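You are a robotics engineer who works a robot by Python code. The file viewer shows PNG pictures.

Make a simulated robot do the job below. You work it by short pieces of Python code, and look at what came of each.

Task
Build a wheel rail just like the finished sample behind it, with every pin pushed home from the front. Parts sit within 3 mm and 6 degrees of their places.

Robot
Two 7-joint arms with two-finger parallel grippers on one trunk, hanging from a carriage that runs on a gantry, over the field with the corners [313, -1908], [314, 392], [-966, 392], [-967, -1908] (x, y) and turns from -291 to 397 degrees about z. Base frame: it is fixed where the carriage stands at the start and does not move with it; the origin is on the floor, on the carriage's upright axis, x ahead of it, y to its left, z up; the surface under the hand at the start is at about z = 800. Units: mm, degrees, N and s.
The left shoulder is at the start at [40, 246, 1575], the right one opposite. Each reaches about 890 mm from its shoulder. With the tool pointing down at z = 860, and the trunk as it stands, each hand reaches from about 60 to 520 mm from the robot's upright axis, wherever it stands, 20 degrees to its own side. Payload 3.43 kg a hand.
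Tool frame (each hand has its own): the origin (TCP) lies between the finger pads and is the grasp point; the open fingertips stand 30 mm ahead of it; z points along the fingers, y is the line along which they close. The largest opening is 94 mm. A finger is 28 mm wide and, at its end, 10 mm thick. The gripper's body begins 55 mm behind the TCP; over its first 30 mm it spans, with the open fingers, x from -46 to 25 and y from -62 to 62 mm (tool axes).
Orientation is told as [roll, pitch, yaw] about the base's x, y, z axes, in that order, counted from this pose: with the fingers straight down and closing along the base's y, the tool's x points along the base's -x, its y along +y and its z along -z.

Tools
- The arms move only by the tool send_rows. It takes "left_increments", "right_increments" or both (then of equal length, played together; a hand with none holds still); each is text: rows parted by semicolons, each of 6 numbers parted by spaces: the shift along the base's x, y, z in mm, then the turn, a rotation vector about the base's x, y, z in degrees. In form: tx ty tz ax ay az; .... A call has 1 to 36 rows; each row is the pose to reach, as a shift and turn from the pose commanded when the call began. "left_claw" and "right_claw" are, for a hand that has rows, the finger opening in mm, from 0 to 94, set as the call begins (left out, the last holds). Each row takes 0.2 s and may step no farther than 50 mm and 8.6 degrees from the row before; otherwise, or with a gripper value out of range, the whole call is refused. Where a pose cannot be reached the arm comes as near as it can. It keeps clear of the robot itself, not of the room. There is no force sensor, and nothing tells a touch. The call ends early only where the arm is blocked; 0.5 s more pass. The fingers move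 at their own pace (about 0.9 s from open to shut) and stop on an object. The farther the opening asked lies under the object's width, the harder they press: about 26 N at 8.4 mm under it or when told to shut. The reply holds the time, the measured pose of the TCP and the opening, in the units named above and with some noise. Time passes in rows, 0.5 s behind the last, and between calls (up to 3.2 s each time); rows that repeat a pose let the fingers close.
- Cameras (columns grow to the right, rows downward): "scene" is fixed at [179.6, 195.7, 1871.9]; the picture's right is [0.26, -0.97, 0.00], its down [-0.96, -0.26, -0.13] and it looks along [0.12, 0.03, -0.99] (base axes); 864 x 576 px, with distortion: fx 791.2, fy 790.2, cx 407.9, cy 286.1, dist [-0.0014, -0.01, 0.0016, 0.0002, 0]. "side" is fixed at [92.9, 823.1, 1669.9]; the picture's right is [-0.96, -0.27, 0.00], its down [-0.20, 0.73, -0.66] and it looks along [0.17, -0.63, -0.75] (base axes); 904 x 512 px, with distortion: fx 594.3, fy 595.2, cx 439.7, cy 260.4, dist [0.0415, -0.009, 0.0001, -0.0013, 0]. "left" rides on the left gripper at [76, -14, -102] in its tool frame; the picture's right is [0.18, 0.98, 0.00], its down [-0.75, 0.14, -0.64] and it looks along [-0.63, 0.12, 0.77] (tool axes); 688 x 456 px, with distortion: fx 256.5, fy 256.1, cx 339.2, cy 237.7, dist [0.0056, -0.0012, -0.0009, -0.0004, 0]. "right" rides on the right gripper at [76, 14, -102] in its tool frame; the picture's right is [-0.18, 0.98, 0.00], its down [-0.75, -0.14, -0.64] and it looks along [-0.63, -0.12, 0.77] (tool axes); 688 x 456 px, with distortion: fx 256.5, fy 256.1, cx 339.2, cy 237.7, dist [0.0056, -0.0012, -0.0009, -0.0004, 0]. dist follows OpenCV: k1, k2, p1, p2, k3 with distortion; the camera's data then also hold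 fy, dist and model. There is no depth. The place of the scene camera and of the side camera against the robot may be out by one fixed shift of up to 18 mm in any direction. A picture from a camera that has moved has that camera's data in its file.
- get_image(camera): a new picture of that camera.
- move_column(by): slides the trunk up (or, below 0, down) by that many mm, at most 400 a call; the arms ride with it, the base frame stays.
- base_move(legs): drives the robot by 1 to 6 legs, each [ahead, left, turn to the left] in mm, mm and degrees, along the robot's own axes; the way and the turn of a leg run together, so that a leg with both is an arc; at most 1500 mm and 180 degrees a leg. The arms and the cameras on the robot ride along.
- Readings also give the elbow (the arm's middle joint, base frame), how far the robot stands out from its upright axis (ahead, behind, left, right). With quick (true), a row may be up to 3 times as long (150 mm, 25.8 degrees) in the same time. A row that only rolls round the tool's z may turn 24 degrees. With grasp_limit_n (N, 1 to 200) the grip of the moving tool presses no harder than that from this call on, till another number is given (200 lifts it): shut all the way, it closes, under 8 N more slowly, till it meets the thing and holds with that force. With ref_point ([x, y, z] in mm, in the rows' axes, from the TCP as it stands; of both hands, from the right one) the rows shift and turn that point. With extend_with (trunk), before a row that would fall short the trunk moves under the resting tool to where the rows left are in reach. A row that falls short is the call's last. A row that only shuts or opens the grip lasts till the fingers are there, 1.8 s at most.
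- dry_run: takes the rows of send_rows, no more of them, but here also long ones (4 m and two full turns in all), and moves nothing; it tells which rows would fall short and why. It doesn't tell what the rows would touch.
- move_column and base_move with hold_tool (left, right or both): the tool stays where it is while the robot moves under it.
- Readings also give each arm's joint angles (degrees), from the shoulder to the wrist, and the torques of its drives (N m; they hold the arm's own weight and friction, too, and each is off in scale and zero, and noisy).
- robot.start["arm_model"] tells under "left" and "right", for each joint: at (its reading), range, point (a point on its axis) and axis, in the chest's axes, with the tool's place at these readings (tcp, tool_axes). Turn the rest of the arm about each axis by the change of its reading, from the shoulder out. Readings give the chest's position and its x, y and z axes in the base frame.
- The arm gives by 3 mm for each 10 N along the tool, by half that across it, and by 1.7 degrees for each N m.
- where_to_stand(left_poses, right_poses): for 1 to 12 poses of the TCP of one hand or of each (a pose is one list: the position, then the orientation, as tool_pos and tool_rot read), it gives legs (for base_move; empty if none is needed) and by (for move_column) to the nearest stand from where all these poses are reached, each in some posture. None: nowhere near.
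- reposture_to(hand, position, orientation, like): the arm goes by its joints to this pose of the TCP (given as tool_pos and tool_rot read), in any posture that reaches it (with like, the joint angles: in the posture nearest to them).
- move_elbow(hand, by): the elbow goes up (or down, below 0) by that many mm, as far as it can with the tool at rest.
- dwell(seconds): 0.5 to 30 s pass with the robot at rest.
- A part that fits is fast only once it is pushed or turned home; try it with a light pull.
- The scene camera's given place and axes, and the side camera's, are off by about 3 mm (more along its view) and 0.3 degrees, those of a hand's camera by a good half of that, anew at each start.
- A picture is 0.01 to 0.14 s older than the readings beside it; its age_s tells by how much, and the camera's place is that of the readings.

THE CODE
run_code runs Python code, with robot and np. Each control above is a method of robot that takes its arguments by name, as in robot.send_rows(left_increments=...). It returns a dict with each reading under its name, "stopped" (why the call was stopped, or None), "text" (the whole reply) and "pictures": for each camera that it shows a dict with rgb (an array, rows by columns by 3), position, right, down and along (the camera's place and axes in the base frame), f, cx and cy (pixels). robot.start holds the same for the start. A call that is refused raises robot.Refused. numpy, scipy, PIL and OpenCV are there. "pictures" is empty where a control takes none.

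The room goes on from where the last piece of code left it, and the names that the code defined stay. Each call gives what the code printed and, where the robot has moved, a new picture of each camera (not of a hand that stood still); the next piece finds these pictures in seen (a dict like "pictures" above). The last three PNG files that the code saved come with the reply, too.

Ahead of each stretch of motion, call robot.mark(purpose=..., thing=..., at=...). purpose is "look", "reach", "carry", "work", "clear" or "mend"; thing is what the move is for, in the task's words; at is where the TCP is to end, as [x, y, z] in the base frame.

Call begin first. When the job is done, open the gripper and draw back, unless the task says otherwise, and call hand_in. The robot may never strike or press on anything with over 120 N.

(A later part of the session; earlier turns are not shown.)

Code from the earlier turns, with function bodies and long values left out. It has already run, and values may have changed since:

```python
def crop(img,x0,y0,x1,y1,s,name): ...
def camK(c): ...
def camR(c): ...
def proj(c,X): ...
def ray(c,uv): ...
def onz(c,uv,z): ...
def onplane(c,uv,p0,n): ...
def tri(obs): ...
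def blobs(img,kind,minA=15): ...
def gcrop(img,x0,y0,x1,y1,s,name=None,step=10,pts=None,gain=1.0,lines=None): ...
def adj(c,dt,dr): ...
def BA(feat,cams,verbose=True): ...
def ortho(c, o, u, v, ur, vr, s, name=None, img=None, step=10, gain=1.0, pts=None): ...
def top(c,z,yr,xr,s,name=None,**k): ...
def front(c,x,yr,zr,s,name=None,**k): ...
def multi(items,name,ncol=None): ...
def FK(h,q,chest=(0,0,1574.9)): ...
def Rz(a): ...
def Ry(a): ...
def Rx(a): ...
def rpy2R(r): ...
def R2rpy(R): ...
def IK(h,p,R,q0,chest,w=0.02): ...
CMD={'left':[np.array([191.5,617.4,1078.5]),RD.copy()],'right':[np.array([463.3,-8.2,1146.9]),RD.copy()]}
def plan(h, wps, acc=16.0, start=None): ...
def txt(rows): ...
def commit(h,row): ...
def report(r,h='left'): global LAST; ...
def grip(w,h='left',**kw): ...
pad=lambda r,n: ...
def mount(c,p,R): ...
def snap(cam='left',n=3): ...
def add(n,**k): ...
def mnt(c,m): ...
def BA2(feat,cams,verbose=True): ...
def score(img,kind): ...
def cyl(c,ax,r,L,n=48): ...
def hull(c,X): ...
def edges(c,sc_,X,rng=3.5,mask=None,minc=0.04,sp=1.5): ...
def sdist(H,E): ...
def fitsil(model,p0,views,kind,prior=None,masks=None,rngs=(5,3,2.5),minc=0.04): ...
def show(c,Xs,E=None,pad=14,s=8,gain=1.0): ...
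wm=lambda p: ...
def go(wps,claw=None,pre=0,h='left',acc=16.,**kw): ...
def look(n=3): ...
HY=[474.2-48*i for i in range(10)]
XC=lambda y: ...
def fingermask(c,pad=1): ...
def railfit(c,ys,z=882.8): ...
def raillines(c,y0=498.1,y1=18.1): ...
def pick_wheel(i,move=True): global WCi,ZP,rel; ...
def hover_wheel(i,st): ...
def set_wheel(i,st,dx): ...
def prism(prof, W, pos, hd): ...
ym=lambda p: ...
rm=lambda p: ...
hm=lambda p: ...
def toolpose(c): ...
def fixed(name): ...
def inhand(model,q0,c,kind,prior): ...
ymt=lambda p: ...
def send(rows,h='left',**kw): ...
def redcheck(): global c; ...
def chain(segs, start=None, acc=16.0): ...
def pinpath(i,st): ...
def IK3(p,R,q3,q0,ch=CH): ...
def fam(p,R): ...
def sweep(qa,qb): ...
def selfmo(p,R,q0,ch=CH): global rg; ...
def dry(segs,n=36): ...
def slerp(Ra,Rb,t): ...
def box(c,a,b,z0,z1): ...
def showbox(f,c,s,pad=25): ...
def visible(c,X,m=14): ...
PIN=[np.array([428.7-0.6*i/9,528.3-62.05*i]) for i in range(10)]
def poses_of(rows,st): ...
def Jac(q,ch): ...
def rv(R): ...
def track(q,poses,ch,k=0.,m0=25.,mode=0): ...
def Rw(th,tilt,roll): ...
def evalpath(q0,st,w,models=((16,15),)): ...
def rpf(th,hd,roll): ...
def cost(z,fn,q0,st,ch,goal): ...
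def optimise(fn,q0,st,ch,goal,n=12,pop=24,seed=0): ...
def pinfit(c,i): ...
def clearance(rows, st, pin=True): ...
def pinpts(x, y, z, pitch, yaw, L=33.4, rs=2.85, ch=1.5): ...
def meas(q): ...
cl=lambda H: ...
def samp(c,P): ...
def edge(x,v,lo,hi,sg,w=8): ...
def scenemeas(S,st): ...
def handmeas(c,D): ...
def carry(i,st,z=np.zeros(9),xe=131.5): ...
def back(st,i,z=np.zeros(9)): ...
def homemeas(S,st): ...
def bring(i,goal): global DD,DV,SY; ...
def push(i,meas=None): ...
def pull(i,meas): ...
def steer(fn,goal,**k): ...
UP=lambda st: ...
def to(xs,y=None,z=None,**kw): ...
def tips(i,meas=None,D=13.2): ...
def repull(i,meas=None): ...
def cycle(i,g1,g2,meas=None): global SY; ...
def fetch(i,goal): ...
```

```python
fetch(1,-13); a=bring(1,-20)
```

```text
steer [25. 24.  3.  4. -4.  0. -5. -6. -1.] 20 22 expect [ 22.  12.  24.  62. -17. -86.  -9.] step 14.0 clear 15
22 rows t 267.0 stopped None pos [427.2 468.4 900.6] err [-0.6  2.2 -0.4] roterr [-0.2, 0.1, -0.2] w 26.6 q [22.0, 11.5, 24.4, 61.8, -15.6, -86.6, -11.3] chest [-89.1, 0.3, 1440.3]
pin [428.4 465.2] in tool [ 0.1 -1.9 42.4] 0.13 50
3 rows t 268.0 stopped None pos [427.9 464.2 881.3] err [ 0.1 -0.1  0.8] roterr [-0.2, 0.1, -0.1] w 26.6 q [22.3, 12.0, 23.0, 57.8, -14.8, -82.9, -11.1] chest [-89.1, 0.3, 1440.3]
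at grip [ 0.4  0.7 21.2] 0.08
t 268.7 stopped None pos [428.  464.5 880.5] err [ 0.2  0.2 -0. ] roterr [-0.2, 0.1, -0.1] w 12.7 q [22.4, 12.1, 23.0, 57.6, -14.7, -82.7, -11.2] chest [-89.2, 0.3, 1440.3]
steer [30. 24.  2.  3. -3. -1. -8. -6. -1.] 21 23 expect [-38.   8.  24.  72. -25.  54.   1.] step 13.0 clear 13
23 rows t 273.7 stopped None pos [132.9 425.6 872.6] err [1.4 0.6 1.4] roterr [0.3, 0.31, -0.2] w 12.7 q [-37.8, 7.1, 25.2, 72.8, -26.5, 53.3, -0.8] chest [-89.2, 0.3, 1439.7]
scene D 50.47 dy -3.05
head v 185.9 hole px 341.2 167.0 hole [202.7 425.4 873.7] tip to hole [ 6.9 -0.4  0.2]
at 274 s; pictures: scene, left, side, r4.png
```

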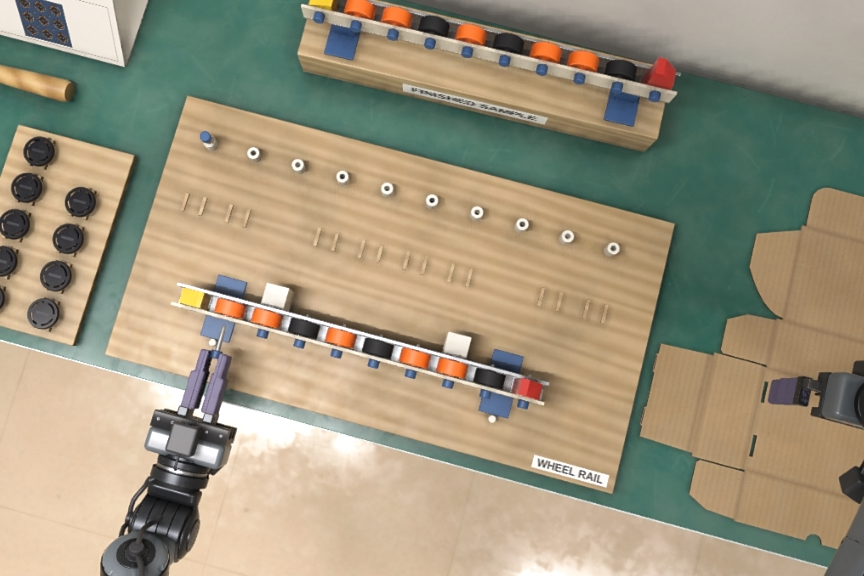

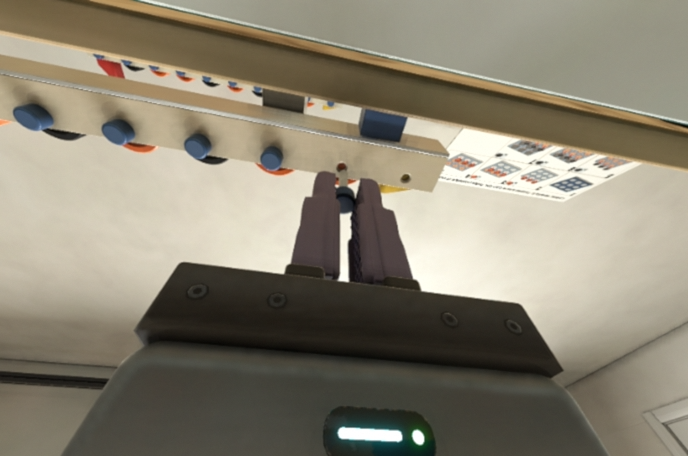

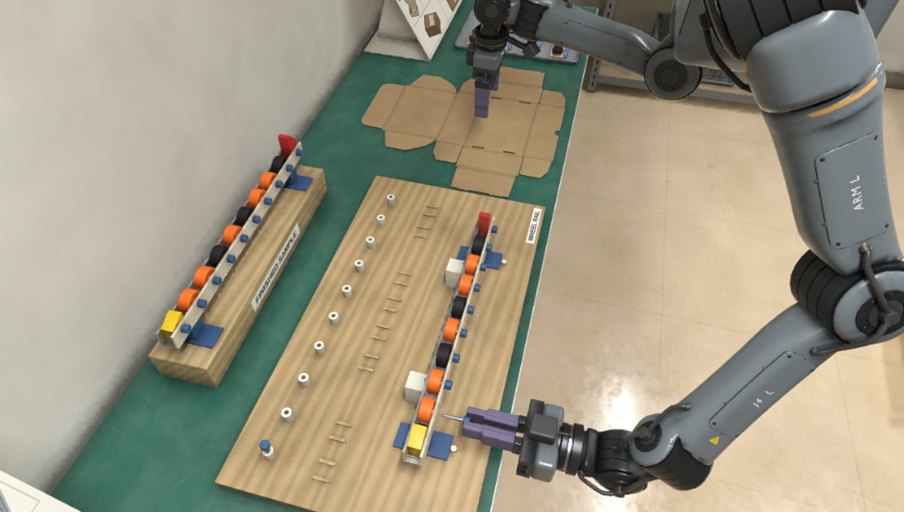

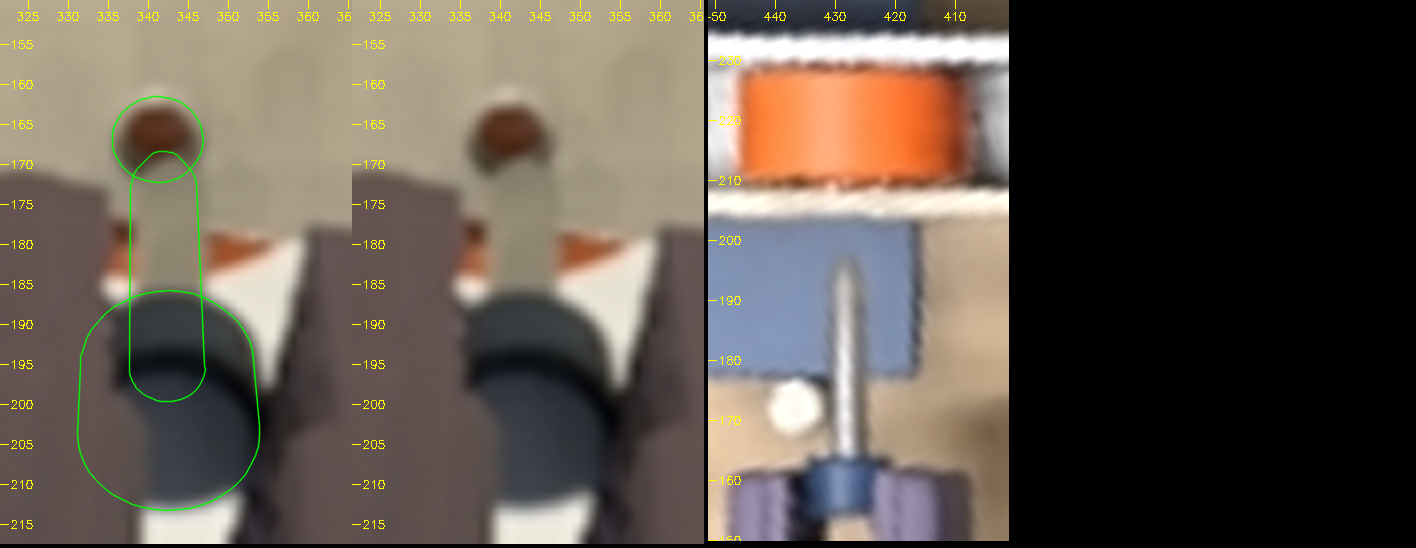

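```python
i=1; dy,dz,g=-.1,.2,DV[0]; x0=LAST['left_tool_pos'][0]; p=CMD['left'][0]
robot.mark(purpose='work',thing='pin',at=[p[0]+DD-10,p[1]+dy,p[2]+dz])
xs=[1.5,g-.5,g+3,g+7,g+11]
send([[x,dy,dz,0,0,0] for x in xs])
S_=fixed('scene'); xx=np.arange(160,185,.1); G=samp(S_,[[(x,y,872.5) for x in xx] for y in np.arange(426,429,.5)])
xt=edge(xx,G[...,0].mean(0),166,177,-1); xw=scenemeas(S_,1)[2]; D1=xw-xt
print('D1',D1,'from readings',DD-(LAST['left_tool_pos'][0]-x0),xw,xt)
multi([top(S_,872,(HY[i]+25,HY[i]-25),(240,150),6,step=10)],'r4.png')
assert abs(DD-D1-xs[-1])<3.5
L=D1-10.3+.8
send([[x,0,0,0,0,0] for x in[4,9,14]+list(np.linspace(18,L+11.3,5))])
S1_=fixed('scene'); print('pressed: D',round(homemeas(S1_,1),2),'torque',LAST['left_joint torques'][0])
multi([top(S1_,872,(HY[i]+20,HY[i]-62),(243,183),9,step=10)],'r5.png')
```

```text
t 275.6 stopped None pos [149.3 424.4 871.2] err [-0.1 -0.5 -0.2] roterr [0.3, 0.31, -0.1] w 12.7 q [-36.1, 7.1, 25.0, 72.9, -26.2, 51.5, -0.6] chest [-89.3, 0.2, 1439.7]
D1 33.409705154905225 from readings 34.070097806310145 204.21417431952597 170.80446916462074
t 277.5 stopped None pos [174.4 424.6 871.1] err [-10.2  -0.3  -0.3] roterr [0.26, 0.45, -0.0] w 12.8 q [-33.1, 7.3, 24.5, 72.6, -25.5, 48.9, -0.3] chest [-90.6, 0.3, 1439.0]
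pressed: D 10.35 torque 4.4
at 278 s; pictures: scene, right, left, side, r4.png, r5.png
```

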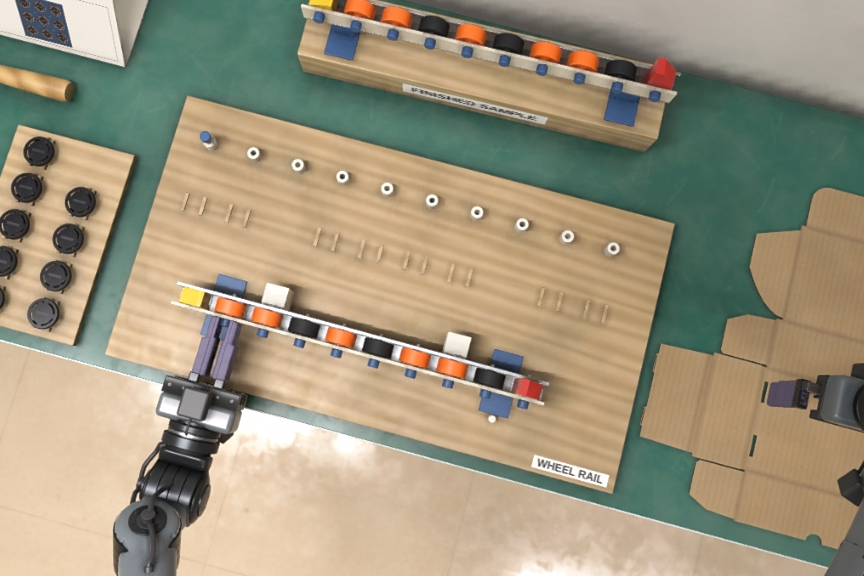

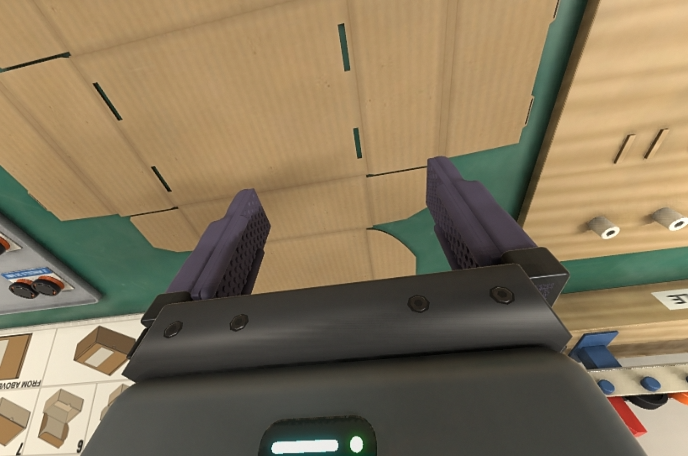

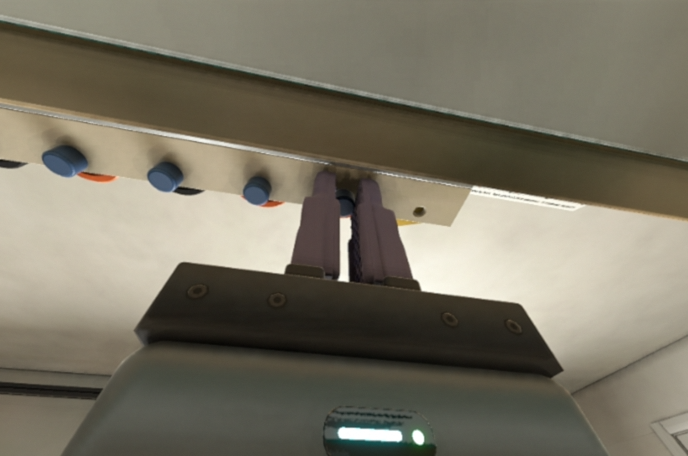

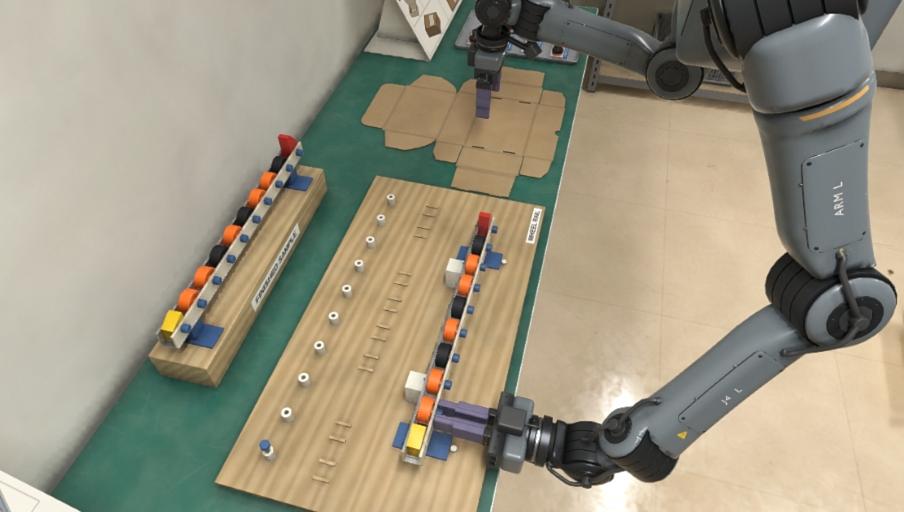

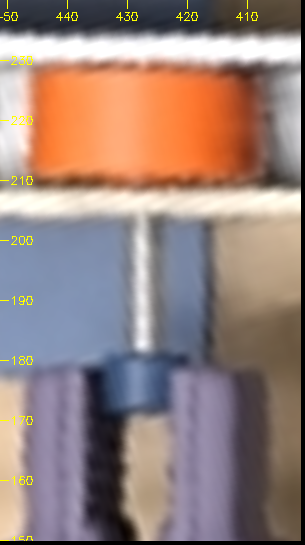

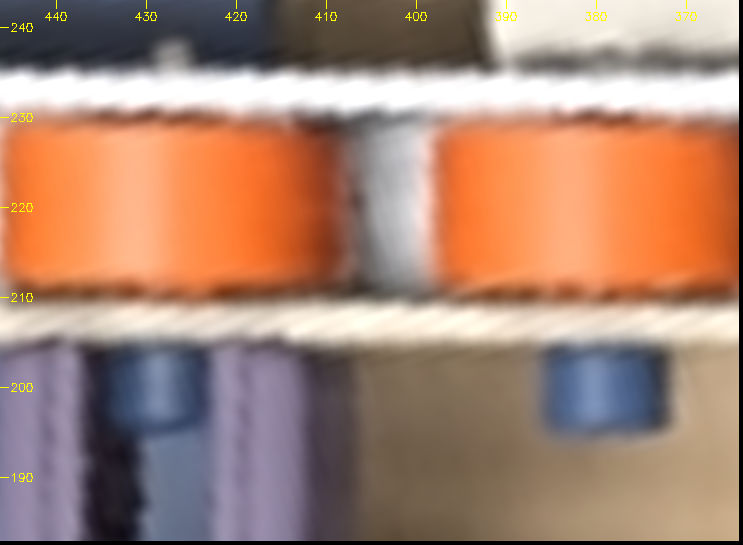

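```python
b=pull(1,lambda S_:homemeas(S_,1))
q=np.array(LAST['left_joint angles']); ch=np.array([-89.3,0.1,LAST['chest position'][2]]); st=[CMD['left'][0].copy(),CMD['left'][1].copy()]
for g in (-10,-18,-26):
    fn=lambda z:back(1,0,z)
    z=optimise(fn,q,st,ch,g); C,Q,rows=cost(z,fn,q,st,ch,g); print(g,z.round(0),round(C),len(rows),Q[-1].round(0),round(clearance(rows[1:],st,False)))
```

```text
t 278.4 stopped None pos [173.8 424.9 871.9] err [4.  0.  0.5] roterr [0.21, 0.52, -0.1] w 12.7 q [-33.9, 7.3, 24.7, 73.0, -25.5, 49.0, -0.1] chest [-88.1, 0.3, 1438.9]
pulled: D 10.4 torque -5.76
t 279.6 stopped None pos [170.3 424.8 872.3] err [ 0.5 -0.1  0.9] roterr [-0.09, 0.01, 0.1] w 26.4 q [-33.9, 7.3, 24.6, 72.4, -25.7, 50.2, -0.1] chest [-88.8, -0.2, 1439.4]
-10 [30. 31.  3.  5. -5. -1. -7. -6. -1.] 23 23 [ 27.  18.  27.  51. -18. -83. -14.] 14
-18 [28. 28.  2.  6. -5. -1. -7. -4. -1.] 22 23 [ 27.  19.  26.  50. -24. -82.  -8.] 14
-26 [26. 25.  3.  5. -3. -1. -7. -5. -1.] 21 22 [ 27.  21.  25.  48. -32. -80.  -0.] 15
at 280 s; pictures: scene, right, left, side, r6.png
```

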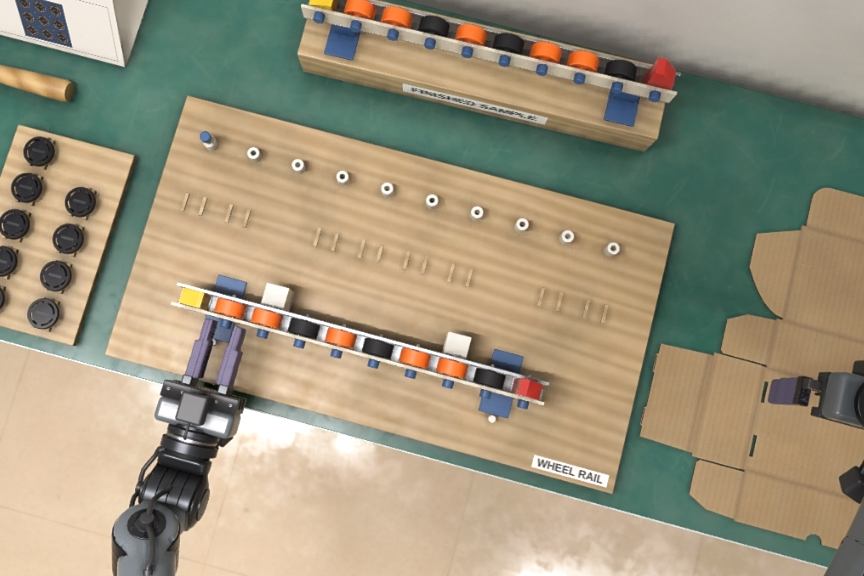

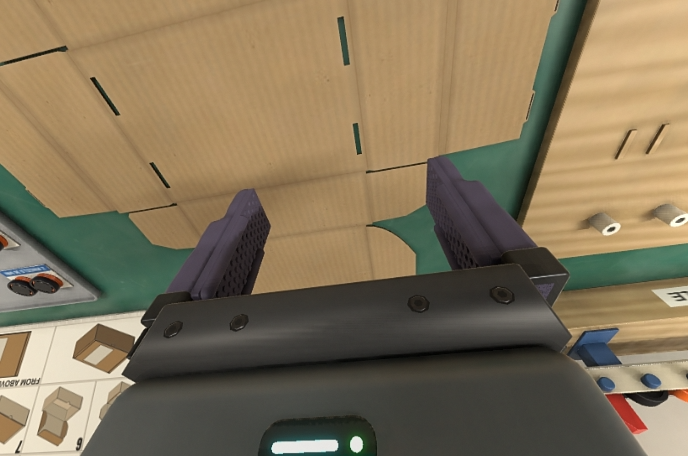

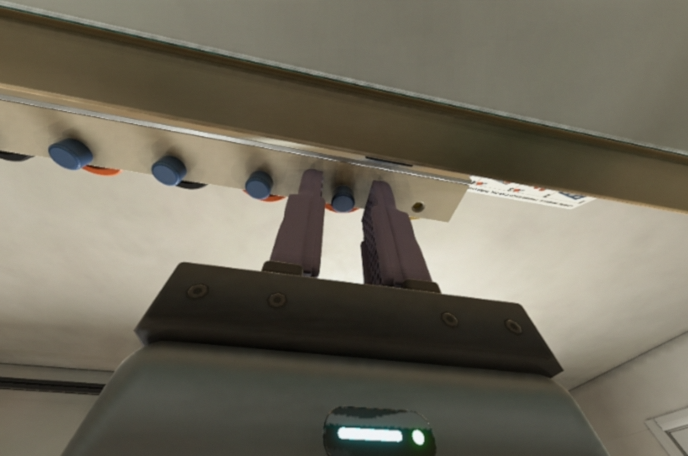

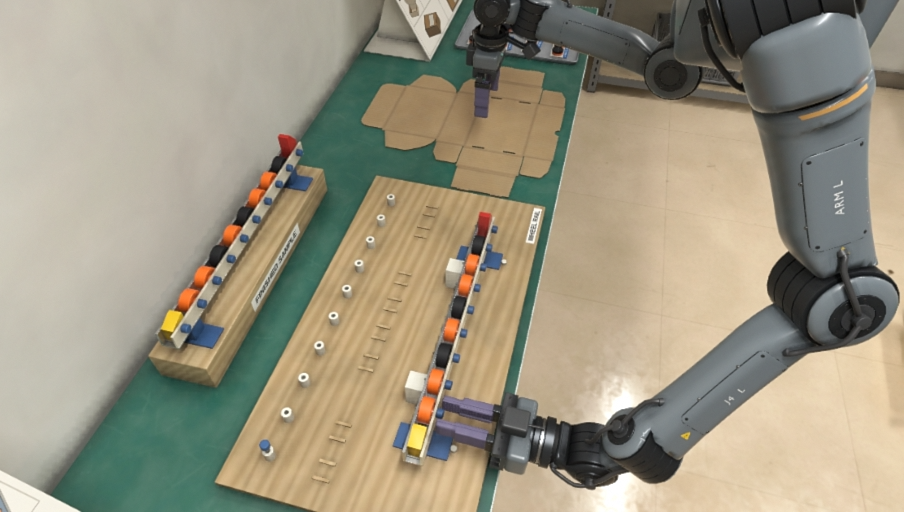

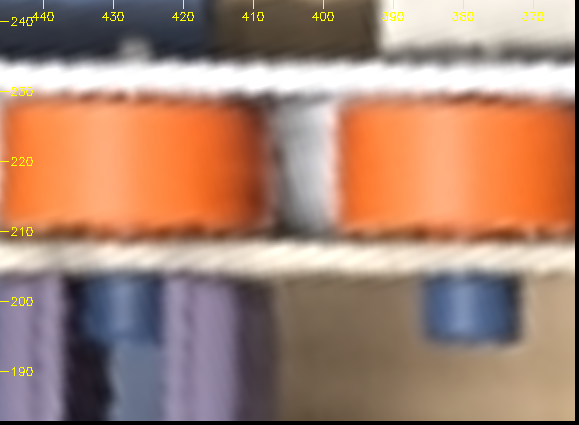

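```python
fetch(0,-18); a=bring(0,-28)
```

```text
steer [28. 28.  2.  6. -5. -1. -7. -4. -1.] 22 23 expect [ 27.  19.  26.  50. -24. -82.  -8.] step 13.0 clear 14
23 rows t 284.6 stopped None pos [427.1 529.1 901.6] err [-0.8  0.8  0.6] roterr [0.1, 0.2, 0.1] w 26.4 q [26.4, 18.5, 26.6, 51.3, -22.6, -82.5, -9.2] chest [-88.9, -0.2, 1439.4]
pin [427.9 526.4] in tool [-1.  -1.6 43.1] 0.12 49
3 rows t 285.6 stopped None pos [428.6 528.4 881.3] err [-0.4  1.6  0.8] roterr [0.1, 0.1, 0.1] w 26.4 q [27.7, 19.4, 24.3, 45.6, -20.9, -78.0, -9.8] chest [-88.9, -0.1, 1439.4]
at grip [ 1.4 -0.7 21.6] 0.07
t 286.6 stopped None pos [428.7 528.1 881.4] err [-0.3  1.3  0.9] roterr [0.1, 0.1, 0.1] w 12.6 q [27.7, 19.4, 24.3, 45.6, -20.9, -78.0, -9.8] chest [-88.9, -0.2, 1439.4]
steer [31. 28.  3.  1. -5. -1. -9. -6. -2.] 22 23 expect [-34.  11.  30.  66. -34.  55.  -3.] step 13.0 clear 13
23 rows t 291.7 stopped None pos [131.7 471.6 871.5] err [ 0.2 -1.4  0.3] roterr [0.3, 0.31, -0.1] w 12.6 q [-33.7, 10.5, 32.3, 65.4, -38.0, 54.2, -5.6] chest [-88.9, -0.2, 1439.2]
scene D 49.85 dy -2.74
head v 183.1 hole px 341.4 166.5 hole [202.7 471.6 872.9] tip to hole [ 6.2 -0.5  1.4]
at 292 s; pictures: scene, left, side, r4.png
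```

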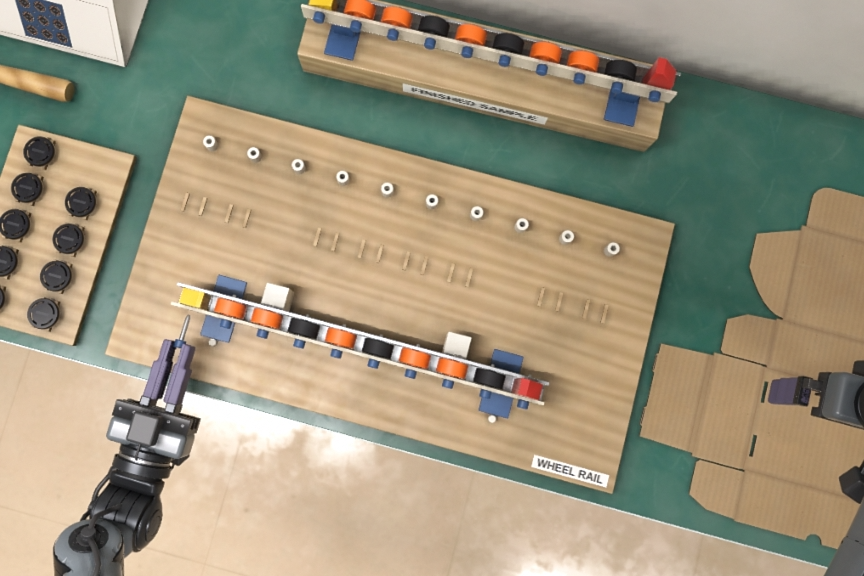

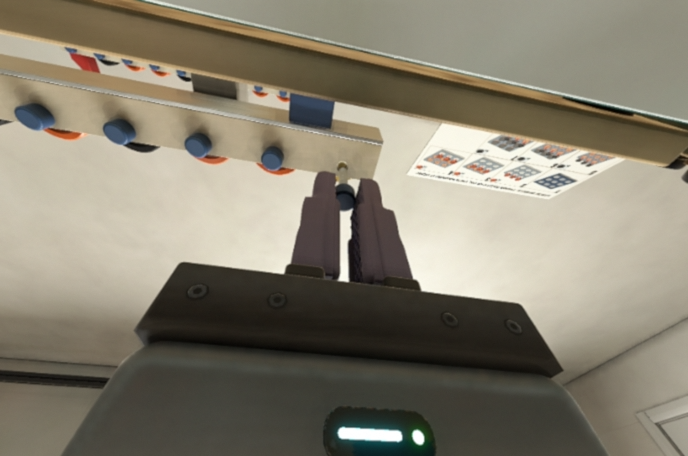

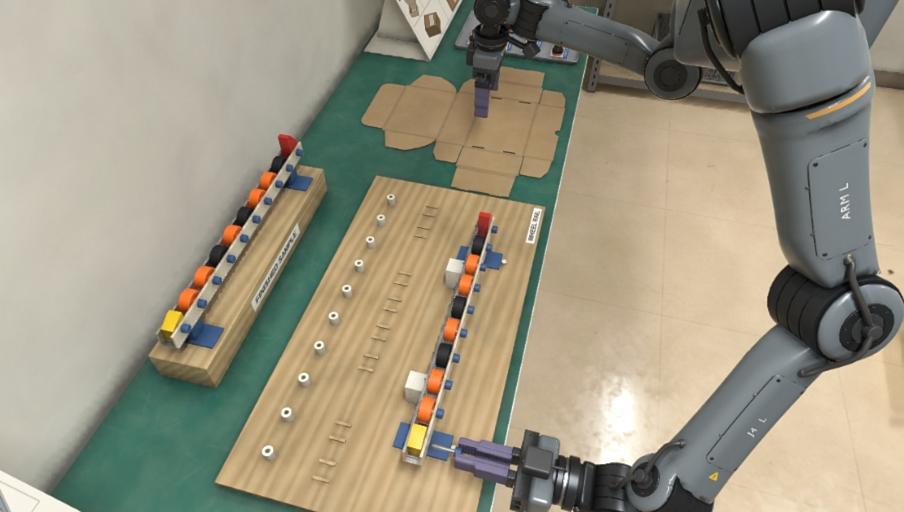

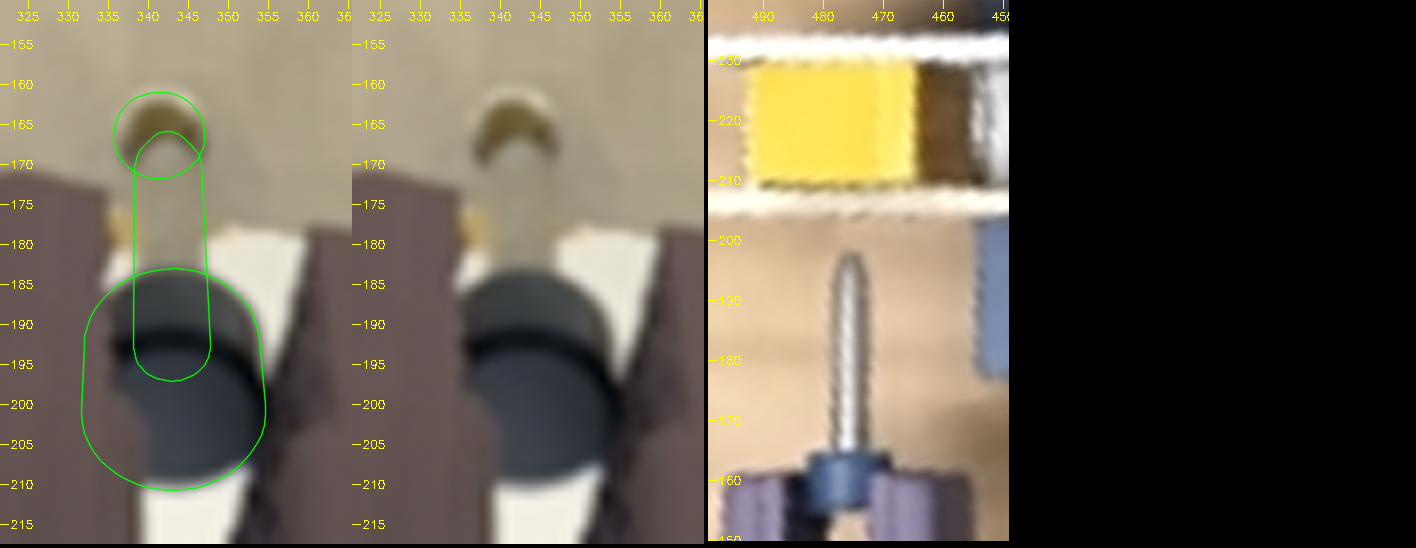

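```python
DV[1]=-.3; SY=-.3; DV[2]=1.2
b=push(0)
```

```text
t 292.9 stopped None pos [148.5 472.7 873.9] err [-0.2  0.   1.6] roterr [0.3, 0.3, -0.3] w 12.6 q [-32.2, 10.4, 32.3, 65.9, -37.5, 52.3, -5.1] chest [-88.8, -0.2, 1439.2]
entered 16.9 of 17.2
t 294.8 stopped None pos [174.5 472.1 871. ] err [-9.  -0.6 -1.3] roterr [0.29, 0.35, -0.1] w 12.7 q [-29.2, 10.6, 31.7, 65.4, -36.5, 50.0, -4.6] chest [-90.3, -0.2, 1439.4]
pressed: D 10.41 torque 4.6
t 295.7 stopped None pos [172.4 472.5 871.7] err [ 2.5 -0.2 -0.6] roterr [0.35, 0.49, -0.1] w 12.6 q [-30.0, 10.3, 32.0, 66.0, -36.5, 49.9, -4.5] chest [-88.6, -0.7, 1440.0]
pulled: D 10.12 torque -3.34
t 296.2 stopped None pos [169.4 473.3 872.3] err [-0.5  0.6  0. ] roterr [0.18, 0.22, -0.0] w 25.4 q [-30.0, 10.2, 32.0, 65.8, -36.5, 50.4, -4.5] chest [-89.1, 0.2, 1438.3]
at 296 s; pictures: scene, left, side, r5.png, r6.png
```

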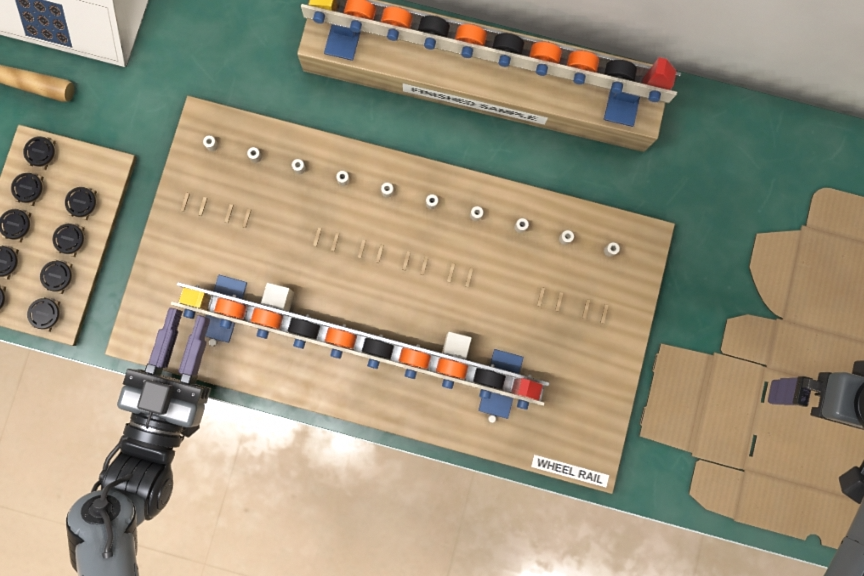

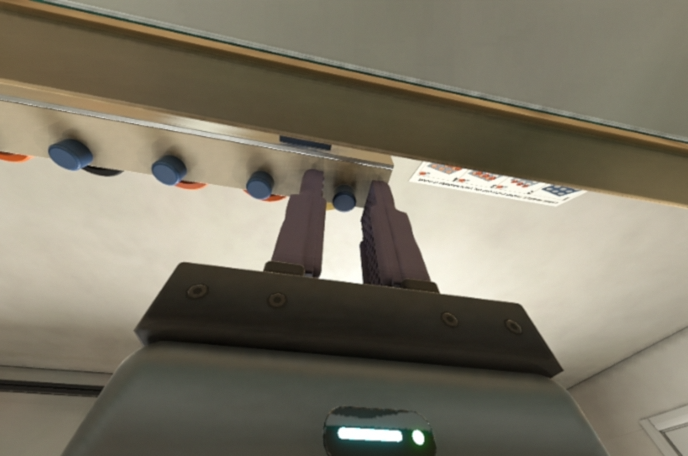

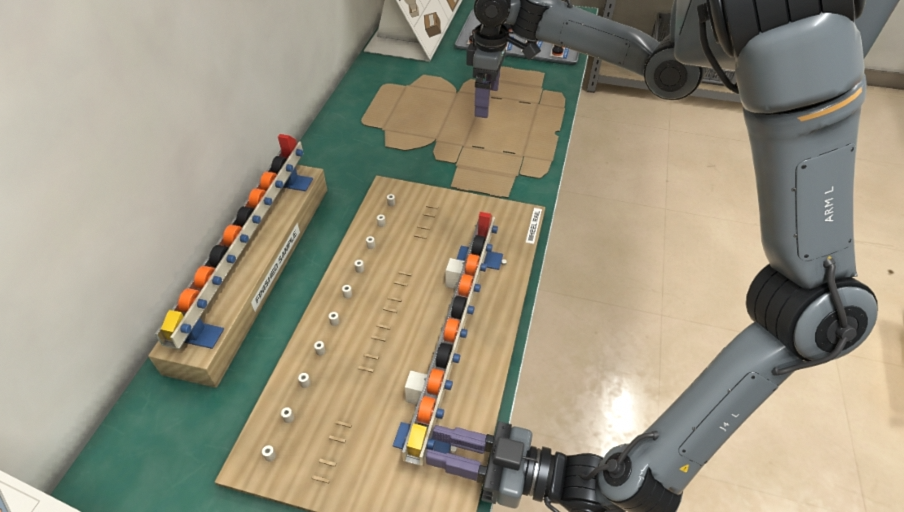

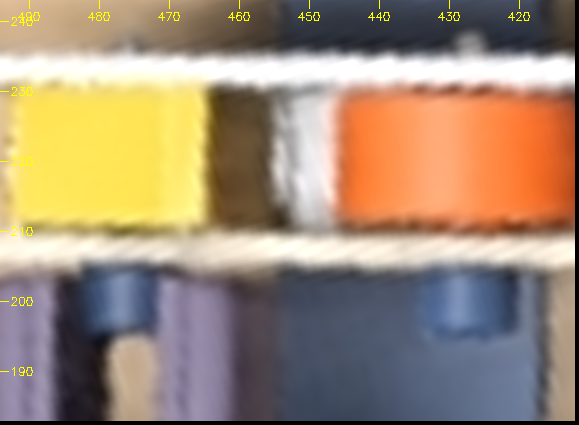

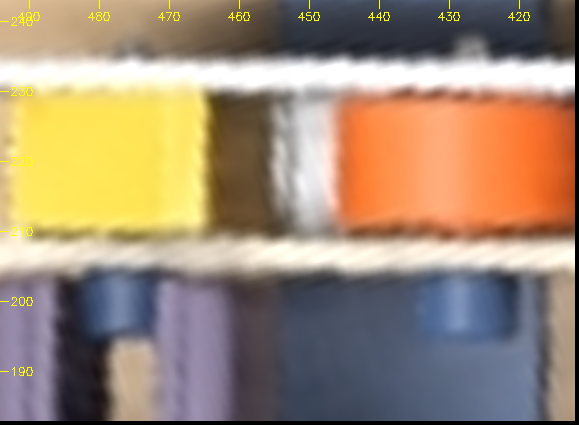

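```python
p=CMD['left'][0].copy()
robot.mark(purpose='clear',thing='wheel rail',at=[95,p[1],930])
go([((140,p[1],p[2]+3),None,15,22),((95,p[1],930),None,0,35)],claw=48)
S_=fixed('scene'); D_=fixed('side')
print([round(float(scenemeas(S_,i)[0]),2) for i in range(10)])
print([round(float(homemeas(S_,i)),2) for i in range(10)])
multi([top(S_,872,(505,255),(246,183),5,step=10)],'r4.png')
multi([top(S_,872,(260,10),(246,183),5,step=10)],'r5.png')
from PIL import Image
a=Image.fromarray(D_['rgb'][120:400,140:330].astype(np.uint8)).resize((570,840),Image.BICUBIC); b=Image.fromarray(D_['rgb'][195:475,360:550].astype(np.uint8)).resize((570,840),Image.BICUBIC)
im=Image.new('RGB',(1140,840)); im.paste(a,(0,0)); im.paste(b,(570,0)); im.save('r6.png')
```

```text
6 rows t 297.9 stopped None pos [ 93.4 472.5 931.2] err [-1.6 -0.2  1.2] roterr [0.09, 0.27, 0.1] w 47.6 q [-43.6, 4.6, 39.1, 81.9, -39.6, 49.9, -0.7] chest [-88.7, 0.2, 1438.2]
[10.67, 10.45, 10.6, 10.49, 10.71, 10.53, 10.54, 10.23, 10.54, 10.45]
[10.58, 10.51, 10.53, 10.44, 10.63, 10.61, 10.6, 10.27, 8.61, 10.5]
at 298 s; pictures: scene, left, side, r4.png, r5.png, r6.png
```

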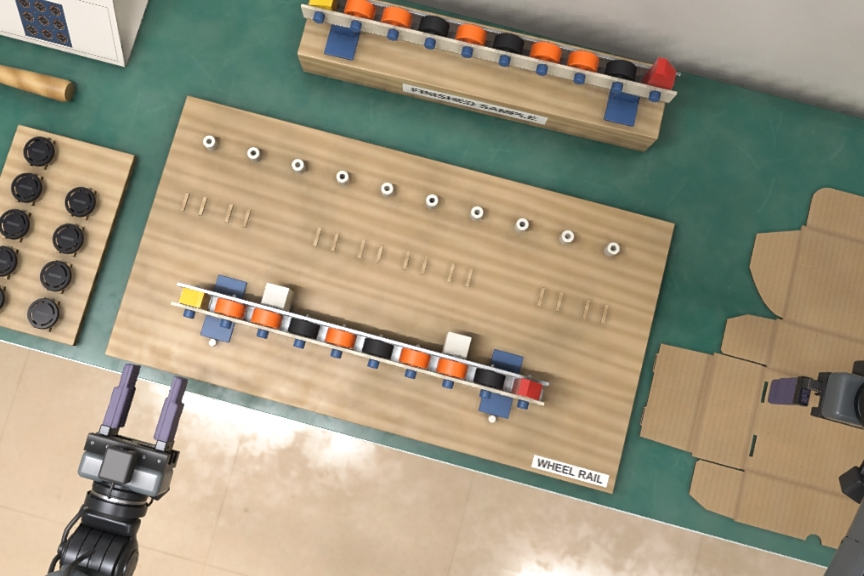

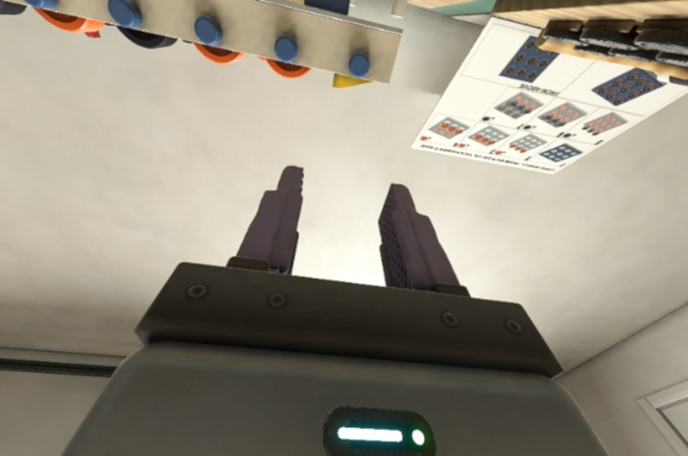

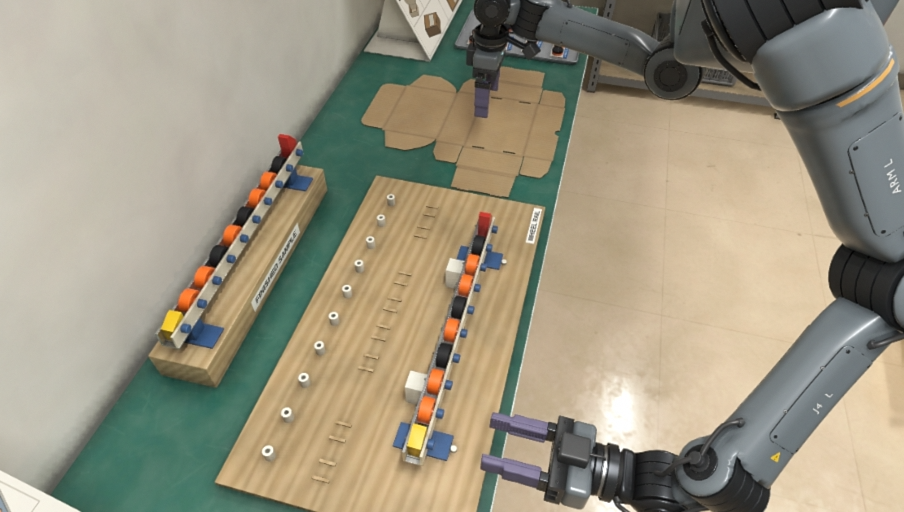

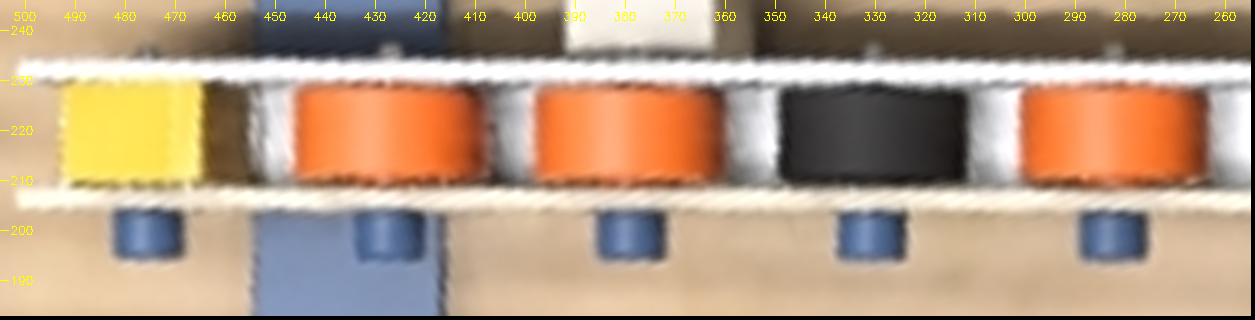

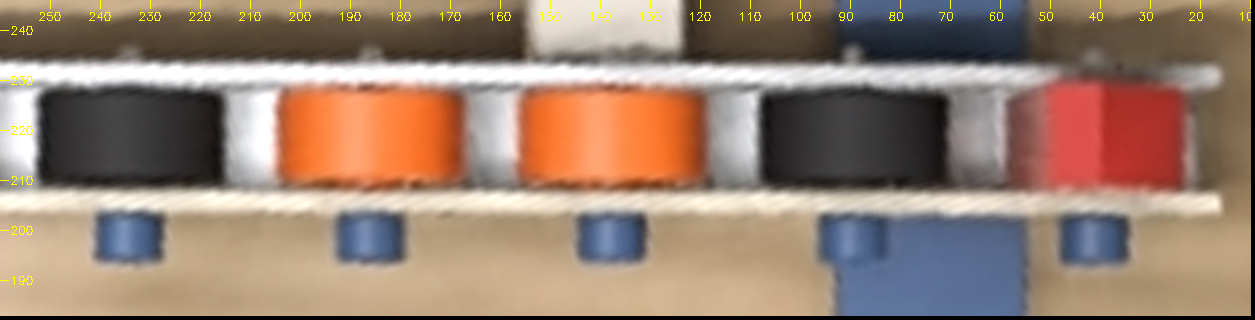

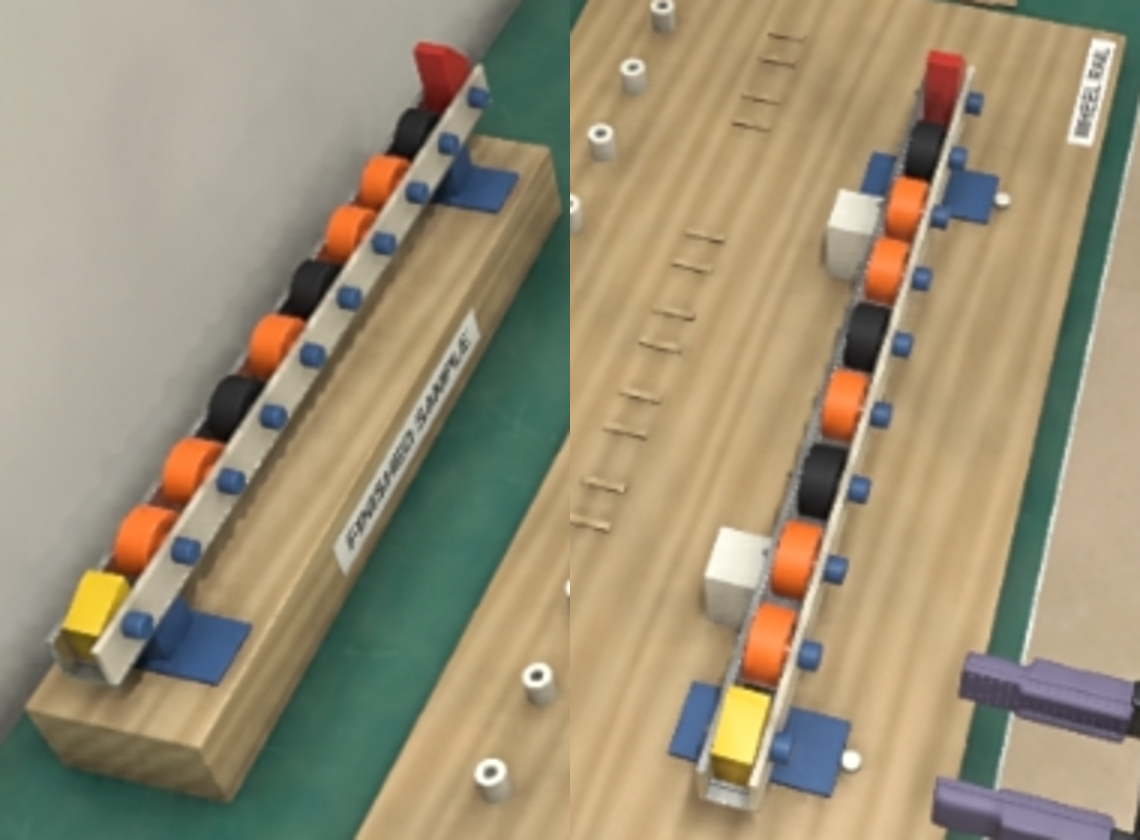

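Request:
hand_in()

```text
Handed in.
```

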